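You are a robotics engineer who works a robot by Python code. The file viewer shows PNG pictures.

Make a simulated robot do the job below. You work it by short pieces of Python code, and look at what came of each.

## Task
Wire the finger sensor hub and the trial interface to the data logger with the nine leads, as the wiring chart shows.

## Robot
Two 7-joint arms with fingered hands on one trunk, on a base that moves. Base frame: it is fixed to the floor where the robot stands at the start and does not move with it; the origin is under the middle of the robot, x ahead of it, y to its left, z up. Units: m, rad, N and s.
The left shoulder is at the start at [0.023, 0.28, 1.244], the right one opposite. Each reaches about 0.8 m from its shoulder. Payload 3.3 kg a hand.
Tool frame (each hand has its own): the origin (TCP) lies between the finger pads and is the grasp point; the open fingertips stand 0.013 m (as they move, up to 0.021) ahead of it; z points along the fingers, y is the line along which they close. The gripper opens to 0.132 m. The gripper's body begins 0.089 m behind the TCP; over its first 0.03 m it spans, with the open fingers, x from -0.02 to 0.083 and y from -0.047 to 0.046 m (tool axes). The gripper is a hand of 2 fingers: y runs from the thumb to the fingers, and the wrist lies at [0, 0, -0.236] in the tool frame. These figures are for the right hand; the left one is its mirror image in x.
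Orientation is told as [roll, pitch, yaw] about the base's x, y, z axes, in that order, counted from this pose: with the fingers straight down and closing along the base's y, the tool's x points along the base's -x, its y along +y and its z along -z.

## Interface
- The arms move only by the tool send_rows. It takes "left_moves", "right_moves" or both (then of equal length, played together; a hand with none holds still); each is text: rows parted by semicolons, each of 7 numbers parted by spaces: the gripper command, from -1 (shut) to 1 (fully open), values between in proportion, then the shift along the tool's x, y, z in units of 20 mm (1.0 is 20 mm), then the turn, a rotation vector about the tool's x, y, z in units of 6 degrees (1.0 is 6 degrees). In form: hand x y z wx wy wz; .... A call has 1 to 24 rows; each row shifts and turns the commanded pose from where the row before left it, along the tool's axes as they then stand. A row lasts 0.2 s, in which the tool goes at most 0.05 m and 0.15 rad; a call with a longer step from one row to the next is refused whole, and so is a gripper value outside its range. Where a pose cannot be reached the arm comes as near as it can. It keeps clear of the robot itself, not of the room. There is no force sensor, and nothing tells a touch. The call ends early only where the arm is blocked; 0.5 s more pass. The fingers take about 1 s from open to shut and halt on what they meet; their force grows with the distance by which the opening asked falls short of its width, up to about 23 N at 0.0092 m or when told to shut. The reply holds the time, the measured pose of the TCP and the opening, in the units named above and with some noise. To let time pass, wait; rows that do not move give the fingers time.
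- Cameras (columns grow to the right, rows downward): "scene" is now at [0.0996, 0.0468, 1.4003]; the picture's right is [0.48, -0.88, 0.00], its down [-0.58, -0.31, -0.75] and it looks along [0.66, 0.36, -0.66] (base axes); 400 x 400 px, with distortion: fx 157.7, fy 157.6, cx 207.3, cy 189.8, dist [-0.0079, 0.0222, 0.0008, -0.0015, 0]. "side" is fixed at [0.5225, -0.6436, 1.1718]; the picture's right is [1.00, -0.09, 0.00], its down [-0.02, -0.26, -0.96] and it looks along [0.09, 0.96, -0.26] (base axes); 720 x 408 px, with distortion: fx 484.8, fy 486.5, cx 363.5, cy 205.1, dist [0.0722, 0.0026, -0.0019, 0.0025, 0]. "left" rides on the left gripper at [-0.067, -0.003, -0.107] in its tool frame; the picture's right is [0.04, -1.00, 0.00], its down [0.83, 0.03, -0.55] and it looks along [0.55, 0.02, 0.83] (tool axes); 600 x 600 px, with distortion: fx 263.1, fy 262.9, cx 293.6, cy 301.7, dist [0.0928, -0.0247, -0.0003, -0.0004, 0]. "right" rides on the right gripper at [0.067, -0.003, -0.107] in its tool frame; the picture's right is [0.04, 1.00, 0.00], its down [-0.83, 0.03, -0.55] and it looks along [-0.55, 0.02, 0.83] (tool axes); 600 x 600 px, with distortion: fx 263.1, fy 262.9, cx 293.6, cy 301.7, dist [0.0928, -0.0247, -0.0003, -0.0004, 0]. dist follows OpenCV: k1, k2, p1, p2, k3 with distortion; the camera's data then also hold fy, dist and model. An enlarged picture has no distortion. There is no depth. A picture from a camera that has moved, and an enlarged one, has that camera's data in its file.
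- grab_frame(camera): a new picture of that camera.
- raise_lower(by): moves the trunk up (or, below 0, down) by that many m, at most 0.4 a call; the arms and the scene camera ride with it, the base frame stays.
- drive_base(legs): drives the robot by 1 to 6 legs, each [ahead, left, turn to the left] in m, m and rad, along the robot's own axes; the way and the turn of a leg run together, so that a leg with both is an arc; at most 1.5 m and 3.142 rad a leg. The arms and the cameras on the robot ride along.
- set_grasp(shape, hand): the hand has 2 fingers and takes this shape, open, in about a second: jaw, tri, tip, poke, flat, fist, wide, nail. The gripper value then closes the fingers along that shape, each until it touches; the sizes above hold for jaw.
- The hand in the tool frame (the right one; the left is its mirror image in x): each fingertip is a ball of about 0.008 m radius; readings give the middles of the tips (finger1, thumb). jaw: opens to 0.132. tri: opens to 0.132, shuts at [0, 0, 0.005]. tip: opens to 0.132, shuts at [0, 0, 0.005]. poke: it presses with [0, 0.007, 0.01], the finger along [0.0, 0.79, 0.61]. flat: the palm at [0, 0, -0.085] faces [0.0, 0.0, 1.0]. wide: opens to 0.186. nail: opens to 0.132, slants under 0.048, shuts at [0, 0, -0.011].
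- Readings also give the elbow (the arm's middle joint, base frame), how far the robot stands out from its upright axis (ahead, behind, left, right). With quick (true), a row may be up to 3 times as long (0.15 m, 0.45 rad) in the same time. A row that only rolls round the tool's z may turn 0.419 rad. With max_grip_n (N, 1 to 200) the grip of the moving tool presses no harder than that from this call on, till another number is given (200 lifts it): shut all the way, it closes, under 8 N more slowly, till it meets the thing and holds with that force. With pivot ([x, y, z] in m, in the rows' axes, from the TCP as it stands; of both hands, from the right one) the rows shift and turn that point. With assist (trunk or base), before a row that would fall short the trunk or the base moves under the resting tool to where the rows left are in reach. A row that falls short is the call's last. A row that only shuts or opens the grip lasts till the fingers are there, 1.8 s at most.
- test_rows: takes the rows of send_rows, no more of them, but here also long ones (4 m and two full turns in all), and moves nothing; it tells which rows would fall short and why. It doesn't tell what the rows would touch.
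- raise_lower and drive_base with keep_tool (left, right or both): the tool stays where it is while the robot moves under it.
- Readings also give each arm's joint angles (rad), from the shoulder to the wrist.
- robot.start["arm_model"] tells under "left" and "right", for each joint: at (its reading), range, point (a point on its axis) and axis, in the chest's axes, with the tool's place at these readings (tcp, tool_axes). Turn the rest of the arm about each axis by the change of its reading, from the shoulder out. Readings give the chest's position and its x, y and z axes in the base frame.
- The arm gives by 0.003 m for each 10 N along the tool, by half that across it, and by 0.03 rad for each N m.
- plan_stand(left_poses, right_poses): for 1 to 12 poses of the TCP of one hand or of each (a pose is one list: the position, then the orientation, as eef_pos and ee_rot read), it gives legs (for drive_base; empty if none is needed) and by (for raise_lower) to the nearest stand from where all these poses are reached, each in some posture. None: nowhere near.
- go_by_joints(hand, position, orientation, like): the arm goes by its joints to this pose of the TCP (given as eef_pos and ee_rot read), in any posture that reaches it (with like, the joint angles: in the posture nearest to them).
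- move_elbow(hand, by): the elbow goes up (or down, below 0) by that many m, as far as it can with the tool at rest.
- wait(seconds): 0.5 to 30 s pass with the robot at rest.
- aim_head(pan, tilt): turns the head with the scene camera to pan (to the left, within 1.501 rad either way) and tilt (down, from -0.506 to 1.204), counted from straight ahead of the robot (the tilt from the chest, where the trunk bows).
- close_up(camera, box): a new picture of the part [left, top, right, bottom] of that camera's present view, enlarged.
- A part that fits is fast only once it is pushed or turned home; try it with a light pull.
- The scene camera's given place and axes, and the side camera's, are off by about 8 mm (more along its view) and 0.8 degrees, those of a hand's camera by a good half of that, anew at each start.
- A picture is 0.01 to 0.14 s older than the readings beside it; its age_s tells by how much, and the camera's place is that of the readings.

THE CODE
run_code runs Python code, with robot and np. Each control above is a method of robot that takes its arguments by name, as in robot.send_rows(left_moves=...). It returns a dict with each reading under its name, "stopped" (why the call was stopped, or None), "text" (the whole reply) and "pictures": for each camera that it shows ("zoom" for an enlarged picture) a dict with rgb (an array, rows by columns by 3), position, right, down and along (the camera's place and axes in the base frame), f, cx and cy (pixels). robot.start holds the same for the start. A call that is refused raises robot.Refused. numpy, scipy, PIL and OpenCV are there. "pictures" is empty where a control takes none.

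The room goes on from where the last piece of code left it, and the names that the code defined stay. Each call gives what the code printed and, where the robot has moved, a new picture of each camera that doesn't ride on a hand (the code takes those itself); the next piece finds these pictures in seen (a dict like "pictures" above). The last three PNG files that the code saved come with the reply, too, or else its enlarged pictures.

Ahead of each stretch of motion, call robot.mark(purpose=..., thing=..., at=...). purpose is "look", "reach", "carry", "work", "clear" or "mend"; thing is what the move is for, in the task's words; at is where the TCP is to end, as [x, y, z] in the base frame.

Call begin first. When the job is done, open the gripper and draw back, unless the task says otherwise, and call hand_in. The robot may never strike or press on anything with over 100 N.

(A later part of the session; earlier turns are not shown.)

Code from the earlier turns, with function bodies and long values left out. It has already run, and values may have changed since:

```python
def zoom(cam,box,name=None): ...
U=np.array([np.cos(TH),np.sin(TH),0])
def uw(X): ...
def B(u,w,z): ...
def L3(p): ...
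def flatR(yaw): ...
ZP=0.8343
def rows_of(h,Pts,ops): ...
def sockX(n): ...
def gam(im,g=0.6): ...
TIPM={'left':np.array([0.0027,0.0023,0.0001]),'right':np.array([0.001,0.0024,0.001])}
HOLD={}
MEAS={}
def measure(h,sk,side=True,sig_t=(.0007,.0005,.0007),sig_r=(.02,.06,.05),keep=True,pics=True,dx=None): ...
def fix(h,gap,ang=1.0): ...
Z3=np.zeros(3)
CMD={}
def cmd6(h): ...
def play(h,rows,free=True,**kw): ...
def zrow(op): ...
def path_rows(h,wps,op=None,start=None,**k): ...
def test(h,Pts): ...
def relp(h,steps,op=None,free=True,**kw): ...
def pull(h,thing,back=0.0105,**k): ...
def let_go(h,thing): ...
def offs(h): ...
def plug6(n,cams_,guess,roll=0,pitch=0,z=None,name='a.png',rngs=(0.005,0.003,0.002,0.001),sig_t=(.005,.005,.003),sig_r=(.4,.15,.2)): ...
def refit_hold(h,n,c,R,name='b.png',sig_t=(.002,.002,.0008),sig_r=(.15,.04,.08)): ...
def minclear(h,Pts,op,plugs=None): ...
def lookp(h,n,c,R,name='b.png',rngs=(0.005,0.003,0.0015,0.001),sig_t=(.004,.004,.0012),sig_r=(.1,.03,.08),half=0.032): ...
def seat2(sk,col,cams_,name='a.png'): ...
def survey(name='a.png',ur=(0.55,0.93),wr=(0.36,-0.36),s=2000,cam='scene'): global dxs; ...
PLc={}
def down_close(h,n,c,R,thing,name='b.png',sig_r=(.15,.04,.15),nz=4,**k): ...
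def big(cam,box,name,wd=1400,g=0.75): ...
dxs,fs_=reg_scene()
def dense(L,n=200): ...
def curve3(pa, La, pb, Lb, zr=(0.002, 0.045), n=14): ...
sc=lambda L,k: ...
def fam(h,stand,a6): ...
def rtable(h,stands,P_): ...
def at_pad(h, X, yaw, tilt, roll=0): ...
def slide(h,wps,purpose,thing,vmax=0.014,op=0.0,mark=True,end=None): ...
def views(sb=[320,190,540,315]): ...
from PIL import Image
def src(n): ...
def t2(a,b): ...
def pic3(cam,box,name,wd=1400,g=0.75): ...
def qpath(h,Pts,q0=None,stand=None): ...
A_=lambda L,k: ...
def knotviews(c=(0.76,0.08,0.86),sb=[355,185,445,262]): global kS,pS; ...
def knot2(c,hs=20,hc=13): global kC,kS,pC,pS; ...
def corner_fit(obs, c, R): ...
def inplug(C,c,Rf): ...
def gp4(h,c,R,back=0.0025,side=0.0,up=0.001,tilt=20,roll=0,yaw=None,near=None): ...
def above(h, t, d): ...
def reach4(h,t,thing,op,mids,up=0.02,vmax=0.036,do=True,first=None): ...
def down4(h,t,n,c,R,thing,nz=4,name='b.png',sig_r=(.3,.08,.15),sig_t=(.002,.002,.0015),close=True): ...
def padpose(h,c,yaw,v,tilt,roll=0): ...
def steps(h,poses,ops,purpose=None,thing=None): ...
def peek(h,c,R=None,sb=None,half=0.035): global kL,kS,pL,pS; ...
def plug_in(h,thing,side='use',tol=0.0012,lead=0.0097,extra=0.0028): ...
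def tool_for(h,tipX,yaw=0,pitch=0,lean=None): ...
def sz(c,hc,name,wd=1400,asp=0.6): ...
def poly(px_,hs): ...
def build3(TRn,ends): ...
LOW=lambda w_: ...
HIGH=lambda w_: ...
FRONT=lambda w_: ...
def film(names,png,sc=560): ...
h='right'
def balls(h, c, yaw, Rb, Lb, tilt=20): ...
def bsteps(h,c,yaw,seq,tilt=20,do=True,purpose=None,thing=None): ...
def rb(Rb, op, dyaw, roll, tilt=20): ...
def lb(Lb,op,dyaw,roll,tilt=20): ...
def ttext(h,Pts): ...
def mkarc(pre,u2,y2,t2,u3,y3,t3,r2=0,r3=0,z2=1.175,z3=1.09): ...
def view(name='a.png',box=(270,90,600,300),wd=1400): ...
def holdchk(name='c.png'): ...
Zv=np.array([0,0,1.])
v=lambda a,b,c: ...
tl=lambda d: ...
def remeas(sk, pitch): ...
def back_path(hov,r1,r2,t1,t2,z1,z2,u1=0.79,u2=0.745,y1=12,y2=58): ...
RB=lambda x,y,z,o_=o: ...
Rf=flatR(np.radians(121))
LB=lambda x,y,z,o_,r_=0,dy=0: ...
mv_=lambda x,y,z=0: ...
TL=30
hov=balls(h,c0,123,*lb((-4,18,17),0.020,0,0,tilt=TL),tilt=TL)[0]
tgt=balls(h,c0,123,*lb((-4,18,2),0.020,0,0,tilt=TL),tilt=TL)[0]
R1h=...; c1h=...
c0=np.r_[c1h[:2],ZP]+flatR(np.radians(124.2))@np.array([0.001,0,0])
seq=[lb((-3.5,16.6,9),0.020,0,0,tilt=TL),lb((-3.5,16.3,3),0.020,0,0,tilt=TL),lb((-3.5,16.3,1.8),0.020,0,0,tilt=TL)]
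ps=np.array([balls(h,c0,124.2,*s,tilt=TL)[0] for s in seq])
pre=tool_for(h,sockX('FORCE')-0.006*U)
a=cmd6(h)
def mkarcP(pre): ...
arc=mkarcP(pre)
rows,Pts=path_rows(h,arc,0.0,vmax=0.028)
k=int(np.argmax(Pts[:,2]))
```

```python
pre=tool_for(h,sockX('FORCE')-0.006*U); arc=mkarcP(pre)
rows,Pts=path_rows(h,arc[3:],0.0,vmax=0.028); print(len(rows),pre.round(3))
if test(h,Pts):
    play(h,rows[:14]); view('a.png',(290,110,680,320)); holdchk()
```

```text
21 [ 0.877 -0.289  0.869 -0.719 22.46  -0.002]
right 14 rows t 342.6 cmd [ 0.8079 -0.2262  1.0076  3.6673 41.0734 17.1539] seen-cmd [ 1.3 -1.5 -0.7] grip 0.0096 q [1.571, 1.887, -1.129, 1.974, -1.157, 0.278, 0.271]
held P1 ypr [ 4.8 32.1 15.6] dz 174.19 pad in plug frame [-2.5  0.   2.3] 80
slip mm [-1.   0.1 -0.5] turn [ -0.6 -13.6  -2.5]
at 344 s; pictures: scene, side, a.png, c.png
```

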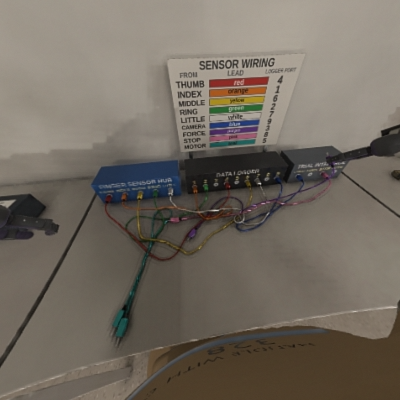

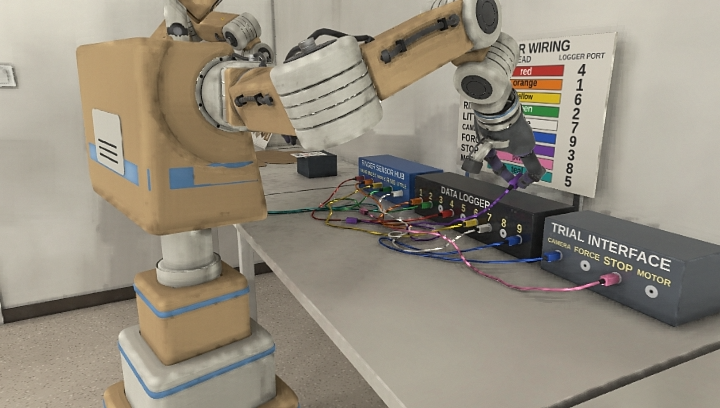

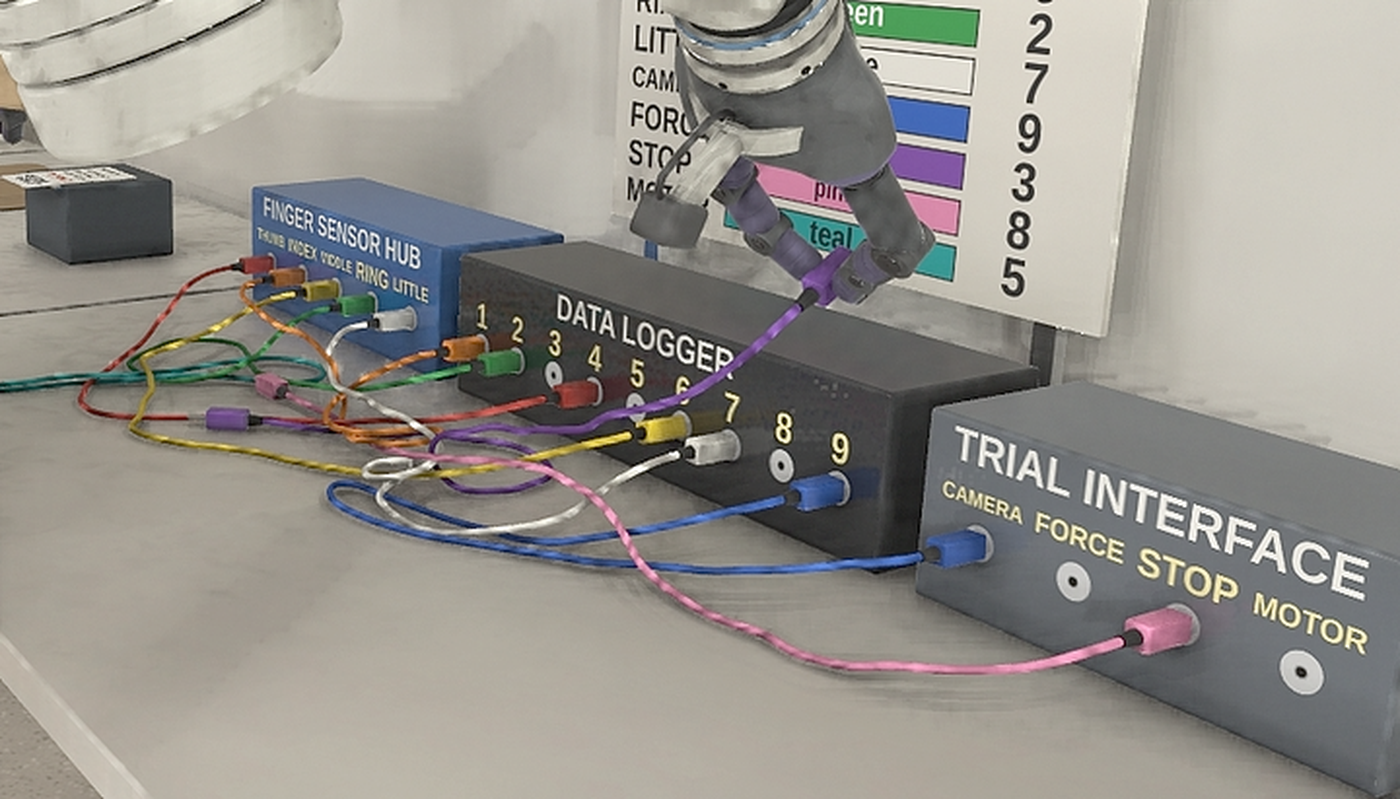

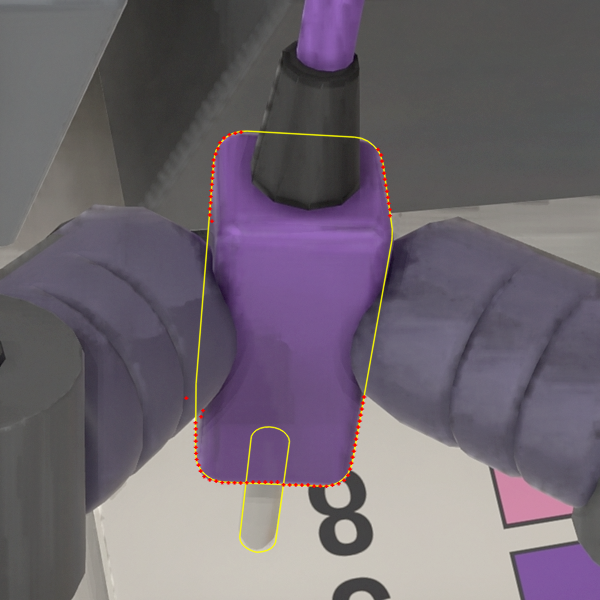

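```python
pre=tool_for(h,sockX('FORCE')-0.007*U,pitch=6); pre[2]-=0.002; print(pre.round(3))
w=[np.r_[0.832,pre[1]+0.018,0.925,pre[3]+1,27,5],pre-[0.014,0,-0.003,0,-1,0],pre]
rows,Pts=path_rows(h,w,0.0,vmax=0.026); print(len(rows),minclear(h,Pts,0.011))
if test(h,Pts):
    play(h,rows+[zrow(0)]); measure(h,'FORCE',side='use',sig_t=(.001,.0007,.001),sig_r=(.04,.15,.1)); view('b.png',(290,110,680,320))
```

```text
[ 0.876 -0.289  0.864  1.701 14.844  0.083]
9 {'box': 28.4, 'CAMERA': 16.5, 'STOP': 19.9}
right 10 rows t 350.1 cmd [ 0.8757 -0.2892  0.8642  1.6222 14.8542  0.118 ] seen-cmd [-0.8  0.6  0.2] grip 0.0098 q [1.536, 1.293, -1.337, 1.222, -1.45, -0.099, 0.091]
rings [('9', 46), ('FORCE', 67), ('MOTOR', 72)] corr [ 0.28  1.3  -1.54 -1.33  0.68 -1.16  0.04] rms 0.054
hand: change [ 0.42 -0.2  -0.22] [ 2.2 -6.8 -1.4] tip-socket [-8.64 -0.59  2.69] yaw,pitch,roll [-1.7 12.9  2. ] 87
both: tip-socket [-8.51 -0.57  2.49] yaw,pitch,roll [-1.7 12.5  1.9] [86, 34]
at 350 s; pictures: scene, side, a.png, b.png
```

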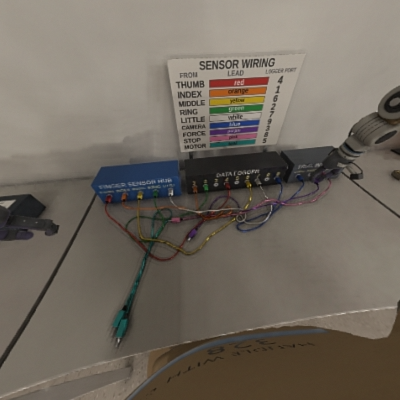

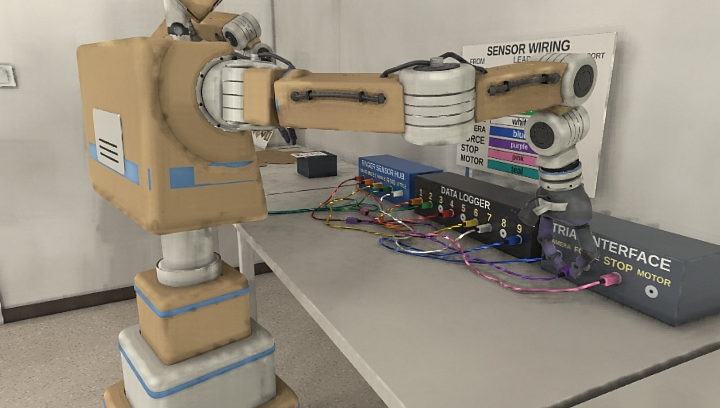

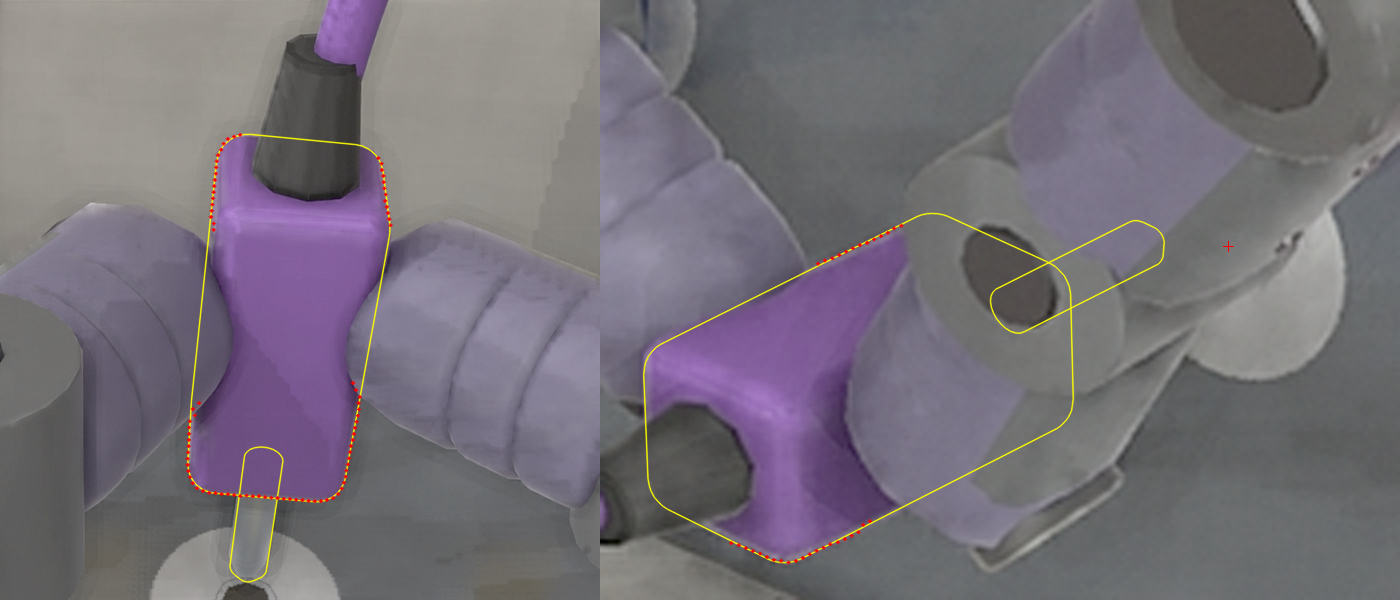

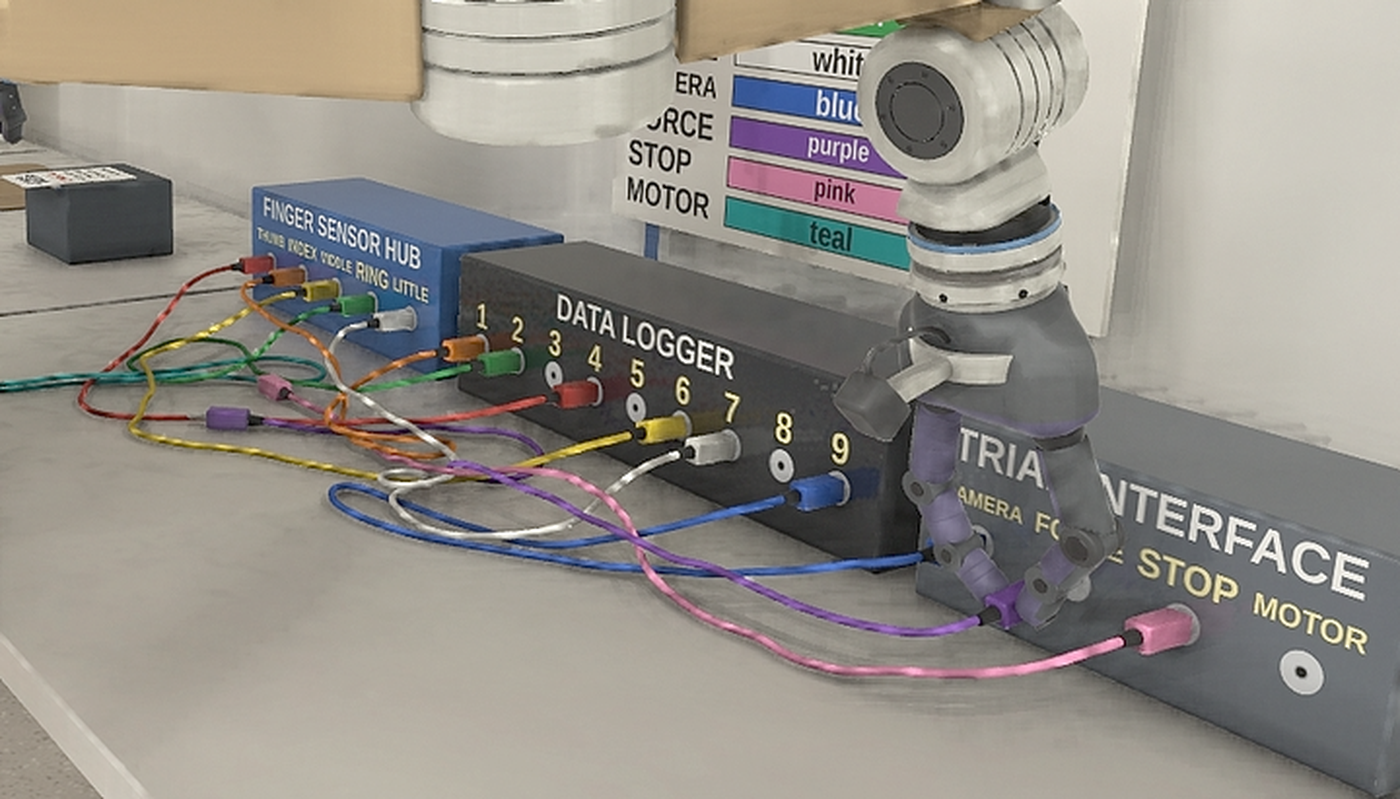

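```python
d,_=fix(h,0.0015,ang=90); d=d+[0,0,0.0002]; print(uw(d)*1000); a=cmd6(h)
print(test(h,np.array([a,a+np.r_[uw(d),0,0,0],a+np.r_[uw(d)+[0.008,0,0.006],0,4,0],a+np.r_[uw(d)+[0.025,0,0.006],0,4,0]])))
relp(h,[(d*0.6,),(d*0.4,),(Z3,)]); measure(h,'FORCE',side='use',sig_t=(.001,.0007,.001),sig_r=(.04,.15,.1))
Image.fromarray(gam(zoom(h,[254,290,354,390])['rgb'],0.7)).save('b.png')
```

```text
[ 7.009   0.5724 -2.2934]
True
right 3 rows t 350.8 cmd [ 0.8826 -0.2886  0.8617  1.5753 14.8637  0.1453] seen-cmd [-0.6  0.1 -0.8] grip 0.0096 q [1.534, 1.265, -1.342, 1.168, -1.438, -0.099, 0.065]
rings [('9', 46), ('FORCE', 64), ('MOTOR', 72)] corr [-1.11  0.58 -1.15 -0.98 -0.59 -0.39  0.05] rms 0.045
hand: change [-0.13 -0.13 -0.14] [ 0.8 -0.6 -0.1] tip-socket [-1.34 -0.72 -0.73] yaw,pitch,roll [-1.8 13.2  2.7] 85
both: tip-socket [-1.17 -0.77 -1.17] yaw,pitch,roll [-1.9 12.1  2.3] [86, 36]
at 352 s; pictures: scene, side, a.png, b.png
```

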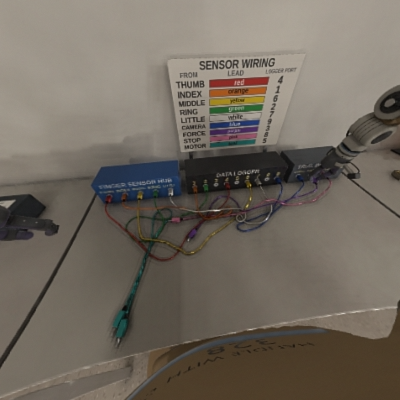

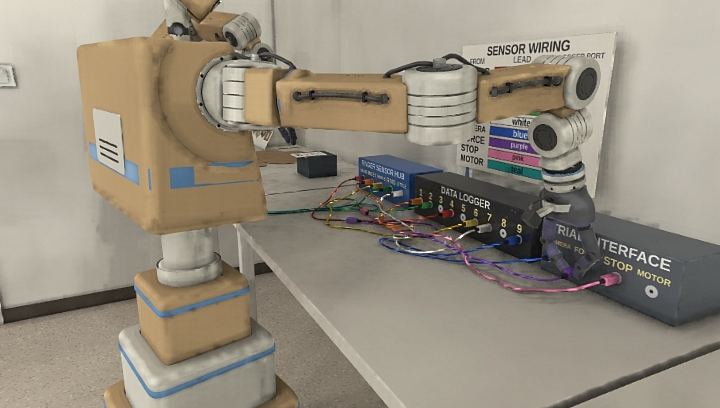

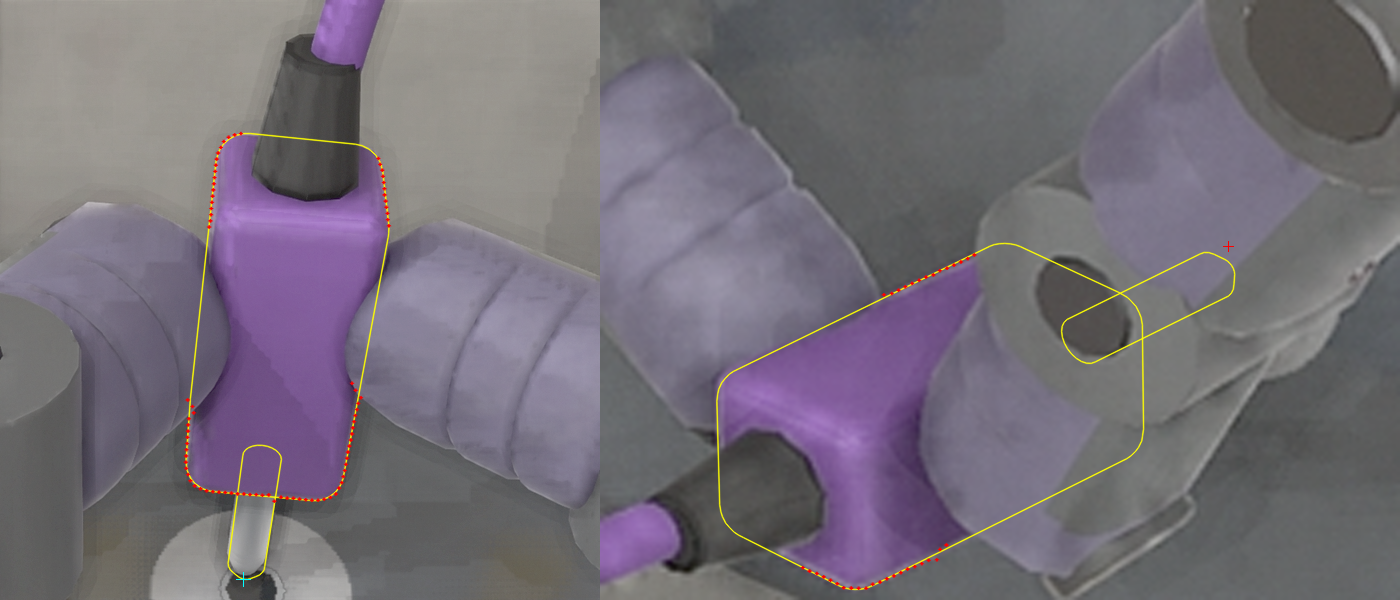

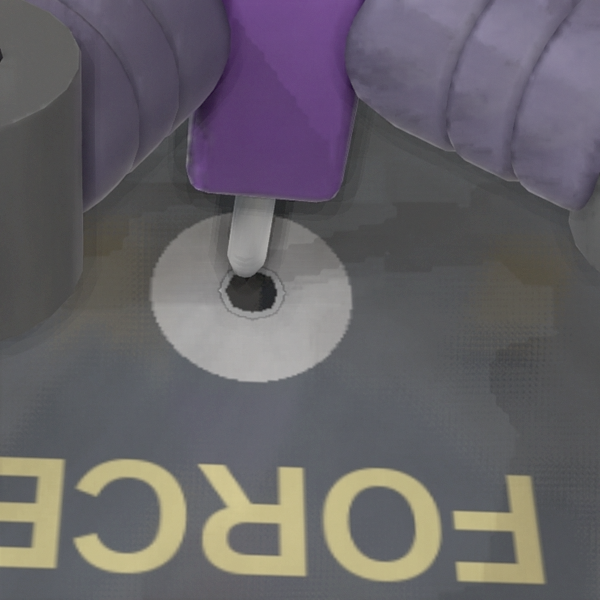

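```python
robot.mark(purpose='work',thing='purple lead',at=L3(CMD[h][0]+0.0147*U+0.0075*Zv))
relp(h,[(v(0.5,0.7,1.2),),(v(2.2,0,0.2),),(v(2.6,0,0.5),),(v(1.2,0,1.8),),(v(1.0,0,2.2),tl(2)),(v(0.9,0,1.6),tl(2)),(Z3,)],free=False)
m=remeas('FORCE',2); print('pad in plug',(m['R'].T@(m['tp']+m['tR']@TIPM[h]-m['c'])*1000).round(1))
```

```text
right 7 rows t 353.5 cmd [ 0.891  -0.2879  0.8692  1.6091 18.8621  0.0286] seen-cmd [-0.5 -0.2 -1.1] grip 0.0096 q [1.716, 1.309, -1.595, 1.265, -1.328, -0.04, 0.134]
rings [('9', 46), ('FORCE', 37), ('MOTOR', 72)] corr [-0.2   0.35 -0.62 -0.71  0.26 -0.85  0.04] rms 0.056999999999999995
hand: change [-0.97  0.61  0.26] [-1.3 -1.5 -0.2] tip-socket [ 6.14 -0.02  0.94] yaw,pitch,roll [-2.1  3.   0.2] 77
both: tip-socket [ 6.21 -0.04  0.88] yaw,pitch,roll [-2.2  2.9  0. ] [77, 37]
pad in plug [-2.  -0.3  2.5]
at 354 s; pictures: scene, side, a.png
```

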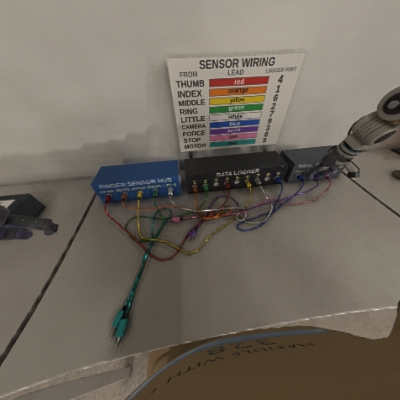

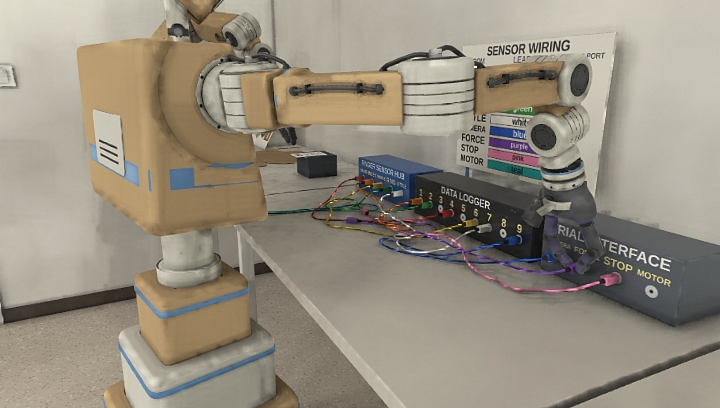

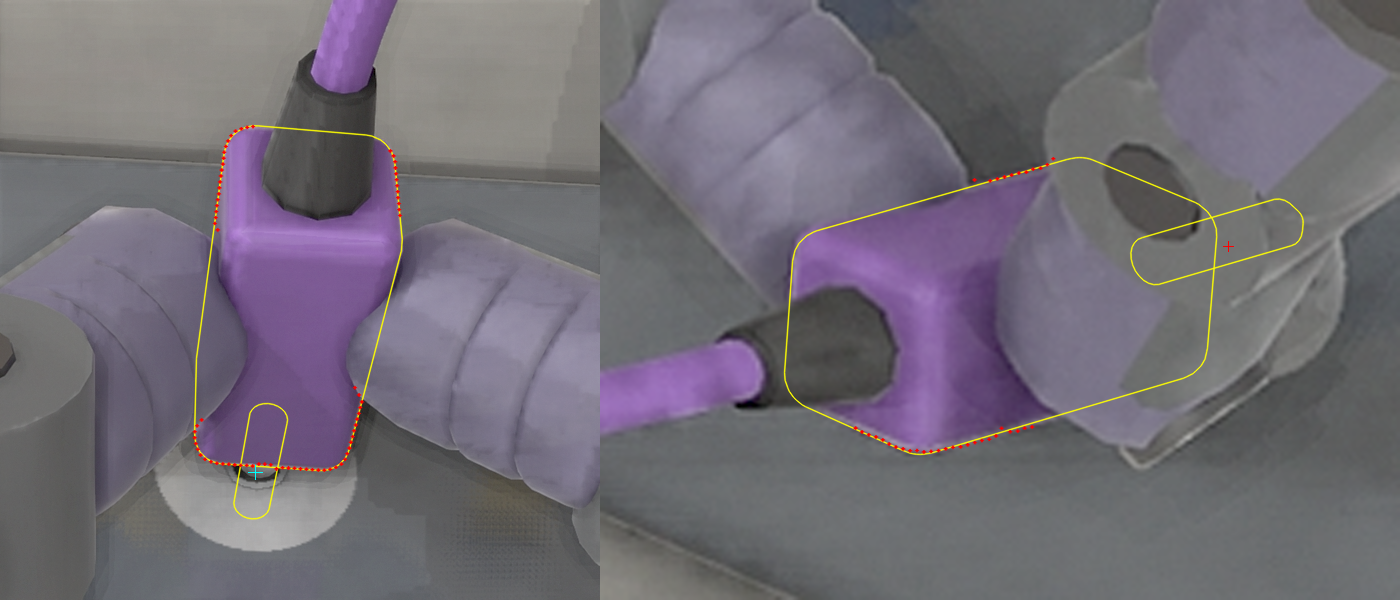

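```python
def home(h,thing,lead=0.0097,first=(0,0),extra=0.0022):
    rest=(0.0135-offs(h)[0]+lead)*1000
    relp(h,[(v(rest*0.16,*first),),(v(rest*0.25,0,0),),(v(rest*0.25,0,0),),(v(rest*0.2,0,0),),(v(rest*0.14,0,0),),(Z3,)],free=False)
    m=measure(h,MEAS[h]['sk'],side='use',sig_t=(.003,.001,.001),sig_r=(.04,.1,.1))
    if offs(h)[0]<0.0124: print('not home'); return False
    dep=pull(h,thing,back=lead+extra,pics=False,side='use')
    if dep<0.0122: print('came loose',dep); return False
    let_go(h,thing); seat2(MEAS[h]['sk'],HOLD[h]['n'][0],[('side',None)],None); return True
print(home(h,'purple lead',first=(-0.6,0.6)))
```

```text
right 6 rows t 354.8 cmd [ 0.908  -0.2885  0.8698  1.6091 18.8621  0.0286] seen-cmd [-8.3 -1.3 -1.7] grip 0.01 q [1.716, 1.246, -1.604, 1.148, -1.333, -0.021, 0.084]
rings [('9', 34), ('STOP', 38), ('MOTOR', 72)] corr [ 0.03 -0.32 -1.42 -0.46  0.99  0.9   0.04] rms 0.06
hand: change [-1.47  0.1   0.29] [-0.6  0.8  1.7] tip-socket [13.54 -0.07  0.83] yaw,pitch,roll [-0.4  1.5 -0.7] 77
both: tip-socket [13.64 -0.08  0.67] yaw,pitch,roll [-0.4  1.3 -0.8] [77, 42]
right 3 rows t 355.9 cmd [ 0.8961 -0.2885  0.8698  1.6091 18.8621  0.0286] seen-cmd [ 0.7 -0.7 -0.9] grip 0.0101 q [1.709, 1.293, -1.588, 1.236, -1.321, -0.042, 0.119]
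rings [('9', 36), ('STOP', 31), ('MOTOR', 72)] corr [ 0.09  0.98  0.35 -1.2   0.18  0.28  0.04] rms 0.075
hand: change [ 1.01 -0.38 -0.14] [ 0.3  1.1 -0.3] tip-socket [13.25 -0.1   0.85] yaw,pitch,roll [-0.8  1.2 -0.6] 78
both: tip-socket [13.52 -0.09  0.74] yaw,pitch,roll [-0.8  1.5 -0.7] [78, 40]
right 2 rows t 357.0 cmd [ 0.8961 -0.2887  0.8695  1.5807 18.8277  0.0274] seen-cmd [ 0.1 -0.6 -0.8] grip 0.0242 q [1.71, 1.295, -1.587, 1.237, -1.323, -0.042, 0.119]
seated FORCE centre-socket [-14.45   0.3    0.5 ] ypr [-0.8  0.6 -0.5] 137
seated FORCE ['side'] [-14.74  -0.2    0.18] ypr [ 0.3 -1.   6.6] [98]
True
at 357 s; pictures: scene, side, a.png, b.png
```

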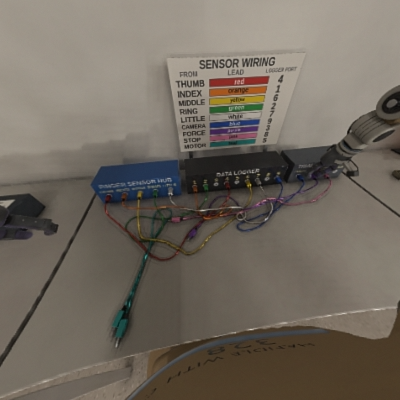

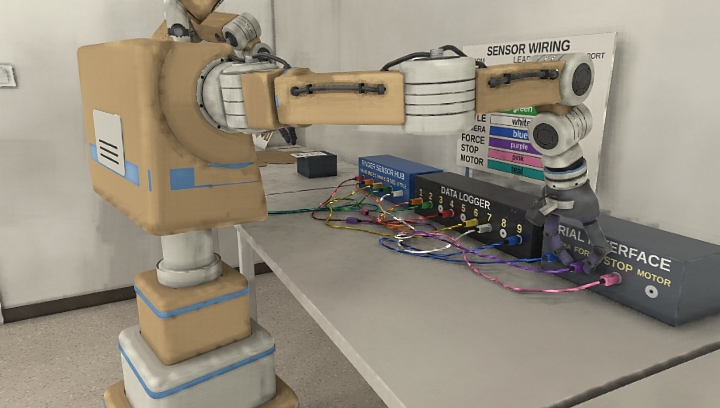

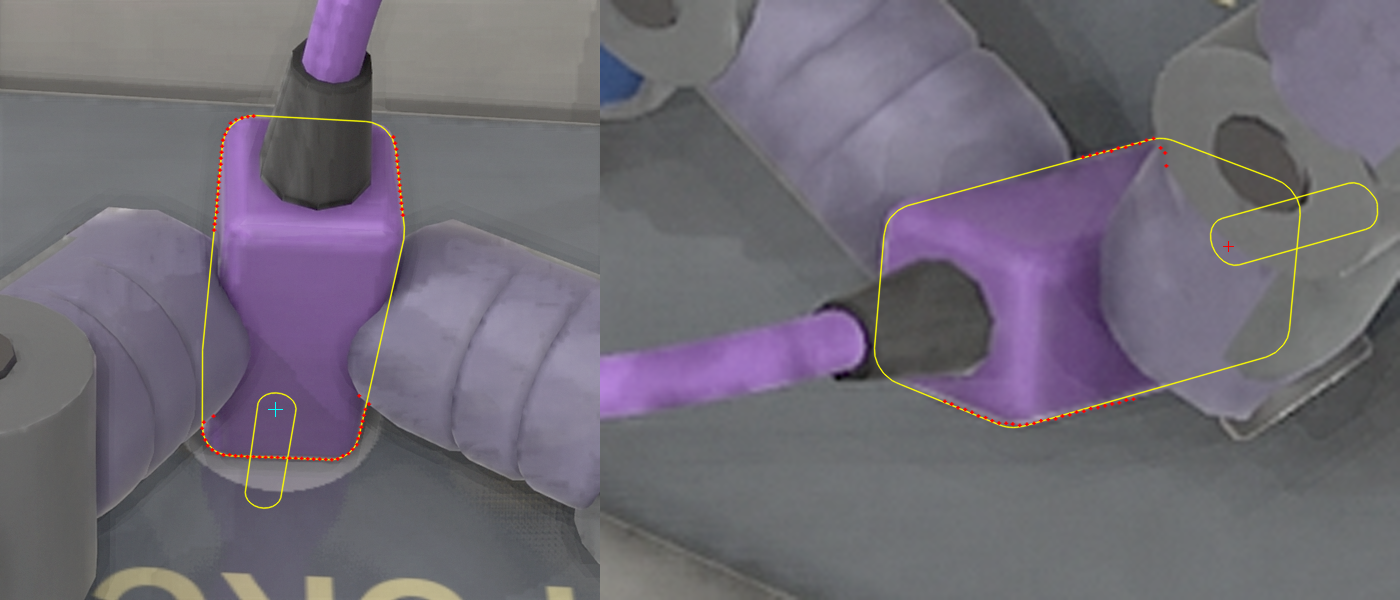

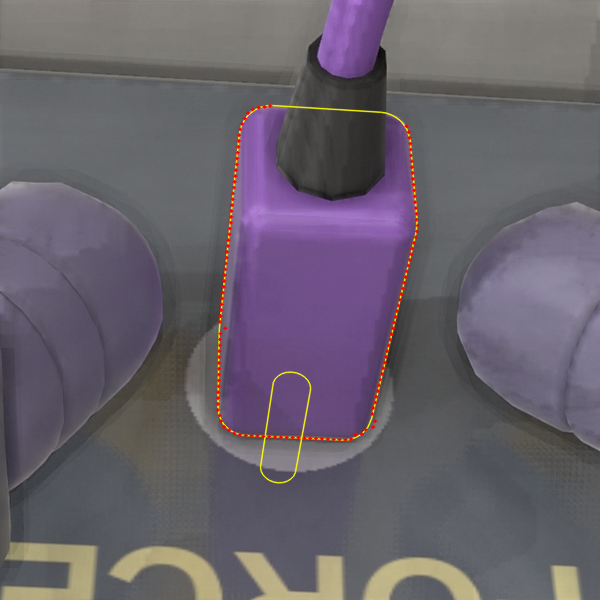

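```python
survey('c.png',ur=(0.48,0.93),wr=(0.50,-0.42),s=1700)
knot2((0.795,0.06,0.836),hs=40,hc=24)
```

```text
scene reg 5 [-0.2  0.7 -0.4 -1.4  0.7 -0.6]
at 357 s; pictures: c.png, a.png, b.png
```

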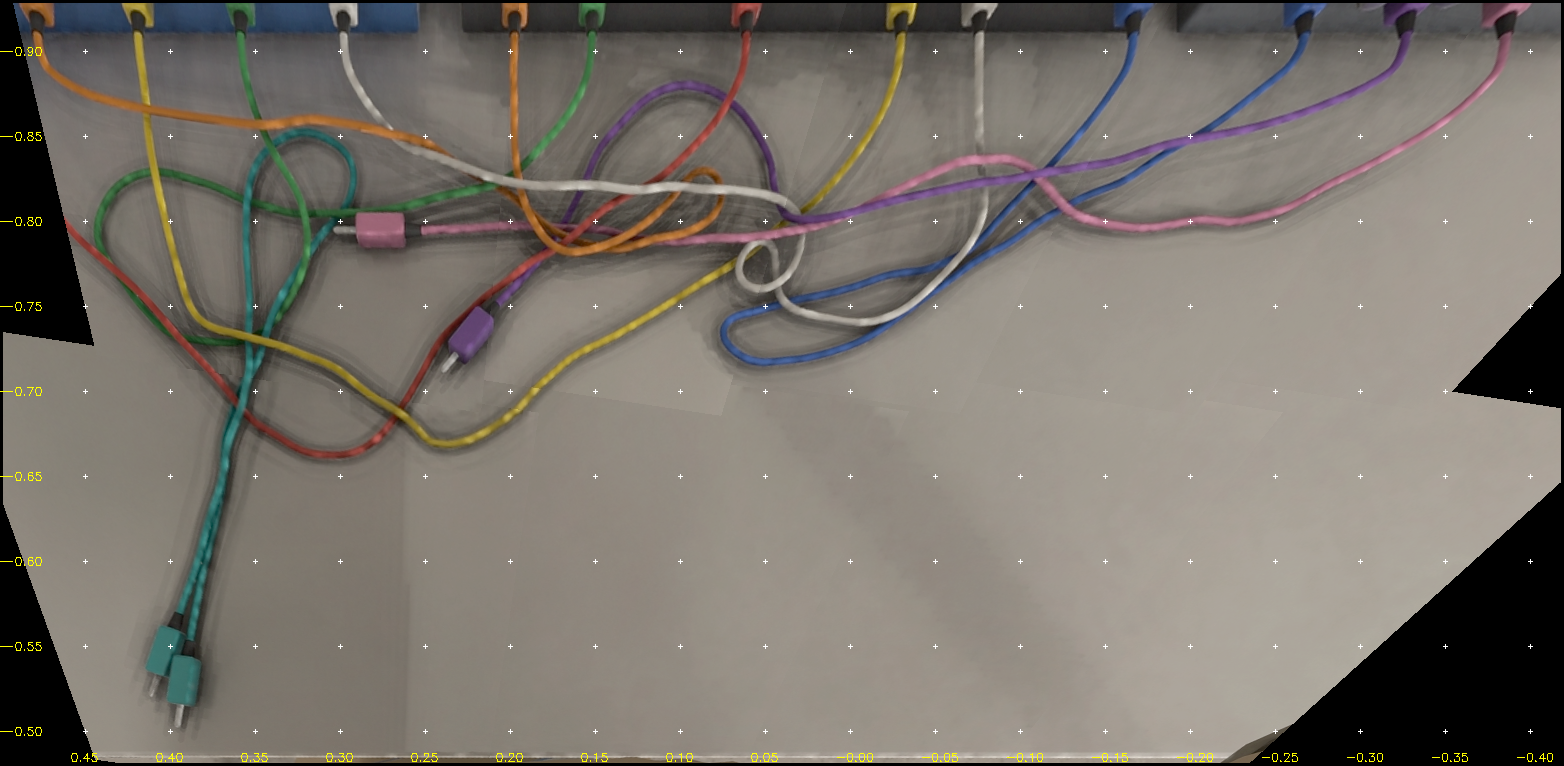

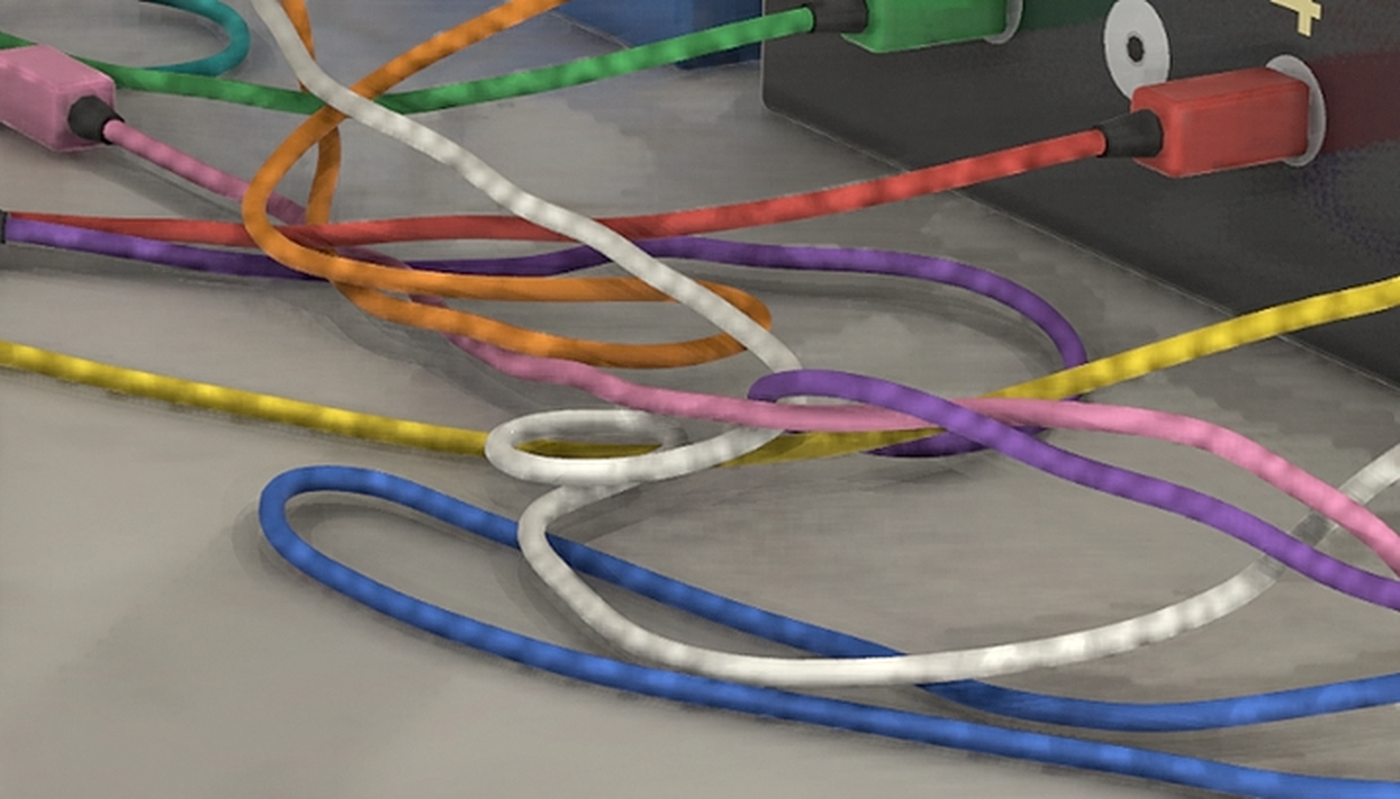

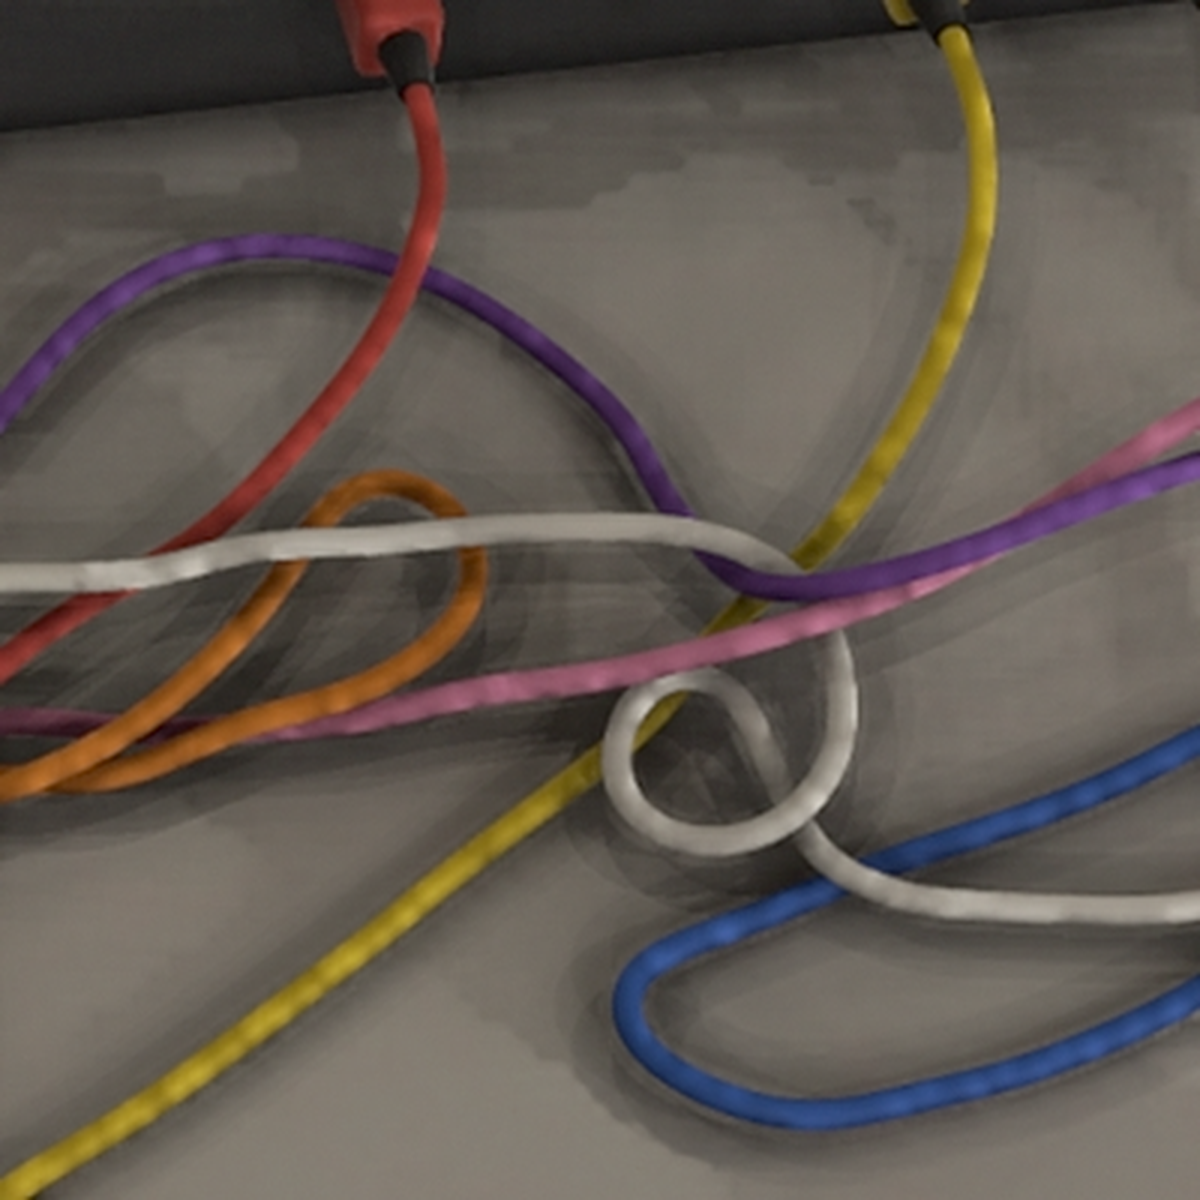

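```python
PLc['K2']=plug6('K2',[('scene',dxs),('side',None)],(0.792,0.276,95),pitch=2,z=ZP+0.001,name='c.png')
PLc['P2']=plug6('P2',[('scene',dxs),('side',None)],(0.731,0.224,144),name=None)
knot2((0.793,0.277,0.834),hs=22,hc=12)
```

```text
K2 [0.7937 0.2758 0.831 ] dz -0.5 ypr [91.   1.3 -0.1] [141, 133]
P2 [0.7316 0.2233 0.8313] dz -0.3 ypr [140.7   0.9  -0.6] [151, 139]
at 357 s; pictures: c.png, a.png, b.png
```

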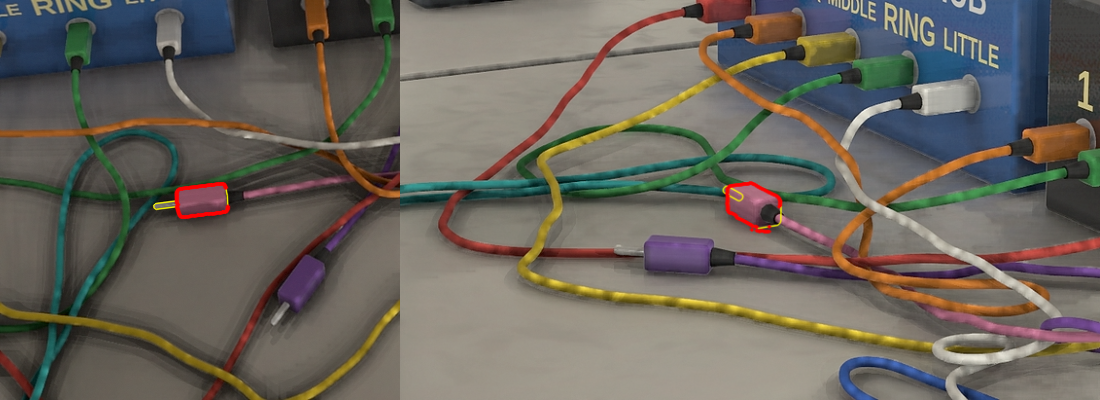

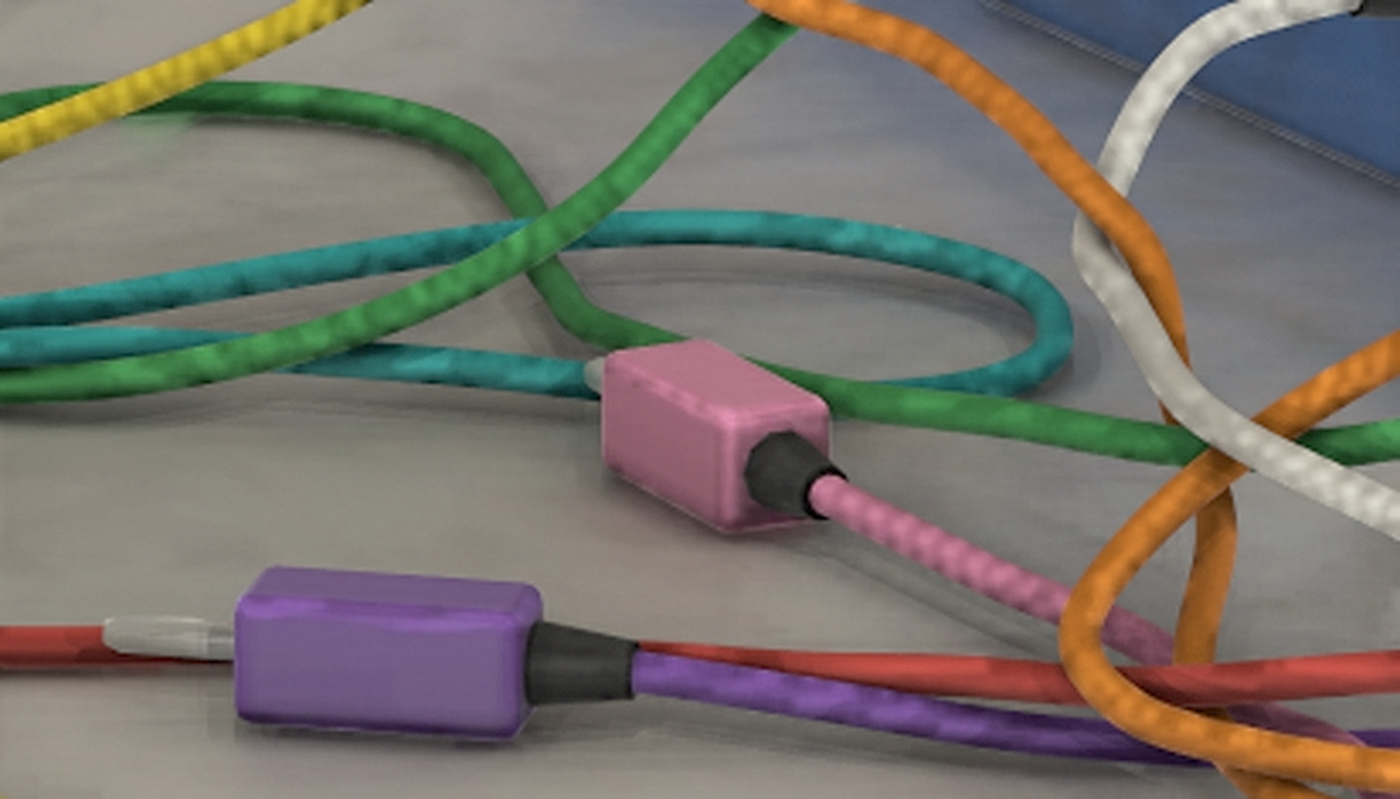

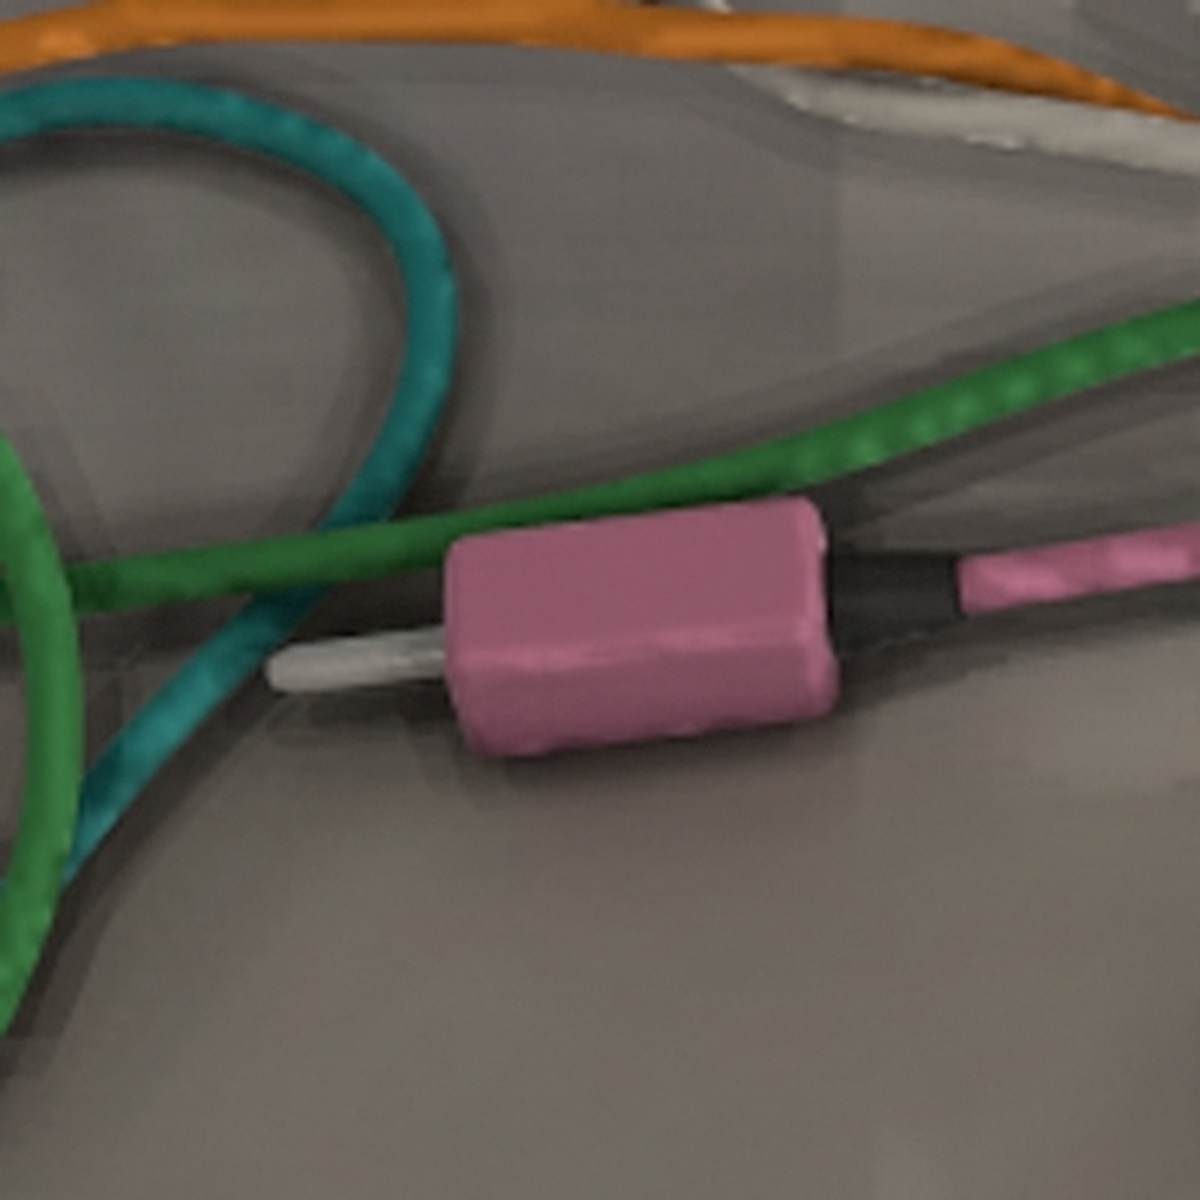

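```python
cK,RK=PLc['K2']; TL=25; o=0.018
hov,oph=balls(h,cK,91,*rb((-3,-15.5,22),o,0,0,tilt=TL),tilt=TL); a=cmd6(h)
w=[a+[-0.010,0,0.028,0,1,0],np.r_[0.80,-0.16,0.96,12,28,14],np.r_[0.775,0.08,0.95,52,30,10],np.r_[hov[0],hov[1]-0.022,hov[2]+0.035,hov[3]-6,hov[4],1],hov]
rows,Pts=path_rows(h,w,o,vmax=0.04); print(len(rows),minclear(h,Pts[1:],0.024))
if test(h,Pts):
    robot.mark(purpose='reach',thing='pink lead',at=L3(B(*padpose(h,cK,91,(-3,6,0),TL)[:3]))); play(h,rows+[zrow(o)])
    cKh,RKh=lookp(h,'K2',cK,RK,name='c.png',sig_t=(.003,.003,.0005)); peek(h,cKh,RKh,half=0.045)
```

```text
18 {'box': 21.6}
!! pose far from command [  33.1484 -492.7458   94.5652] [  3.2653   9.0032 -80.3121]
right 19 rows t 359.0 cmd [ 0.8285 -0.2211  0.9486  6.3903 25.1204  9.7264] seen-cmd [  33.1 -492.7   94.6] grip 0.0225 q [1.895, 1.567, -1.461, 1.772, -1.482, 0.11, 0.295]
Traceback (most recent call last):
  File "code285", line 7, in <module>
    cKh,RKh=lookp(h,'K2',cK,RK,name='c.png',sig_t=(.003,.003,.0005)); peek(h,cKh,RKh,half=0.045)
            ~~~~~^^^^^^^^^^^^^^^^^^^^^^^^^^^^^^^^^^^^^^^^^^^^^^^^^^^
  File "code126", line 8, in lookp
    z=zoom_at(h,c,half); p=cam_at(h,z); c0=c
                           ~~~~~~^^^^^
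  File "code52", line 21, in cam_at
    a,Ra=tool_cam(h); tp,tR=CMD[h]; q=dict(z); q['position']=tp+tR@a; q['right'],q['down'],q['along']=(tR@Ra).T; return q
                                      ~~~~^^^
TypeError: 'NoneType' object is not iterable
at 359 s; pictures: scene, side
```

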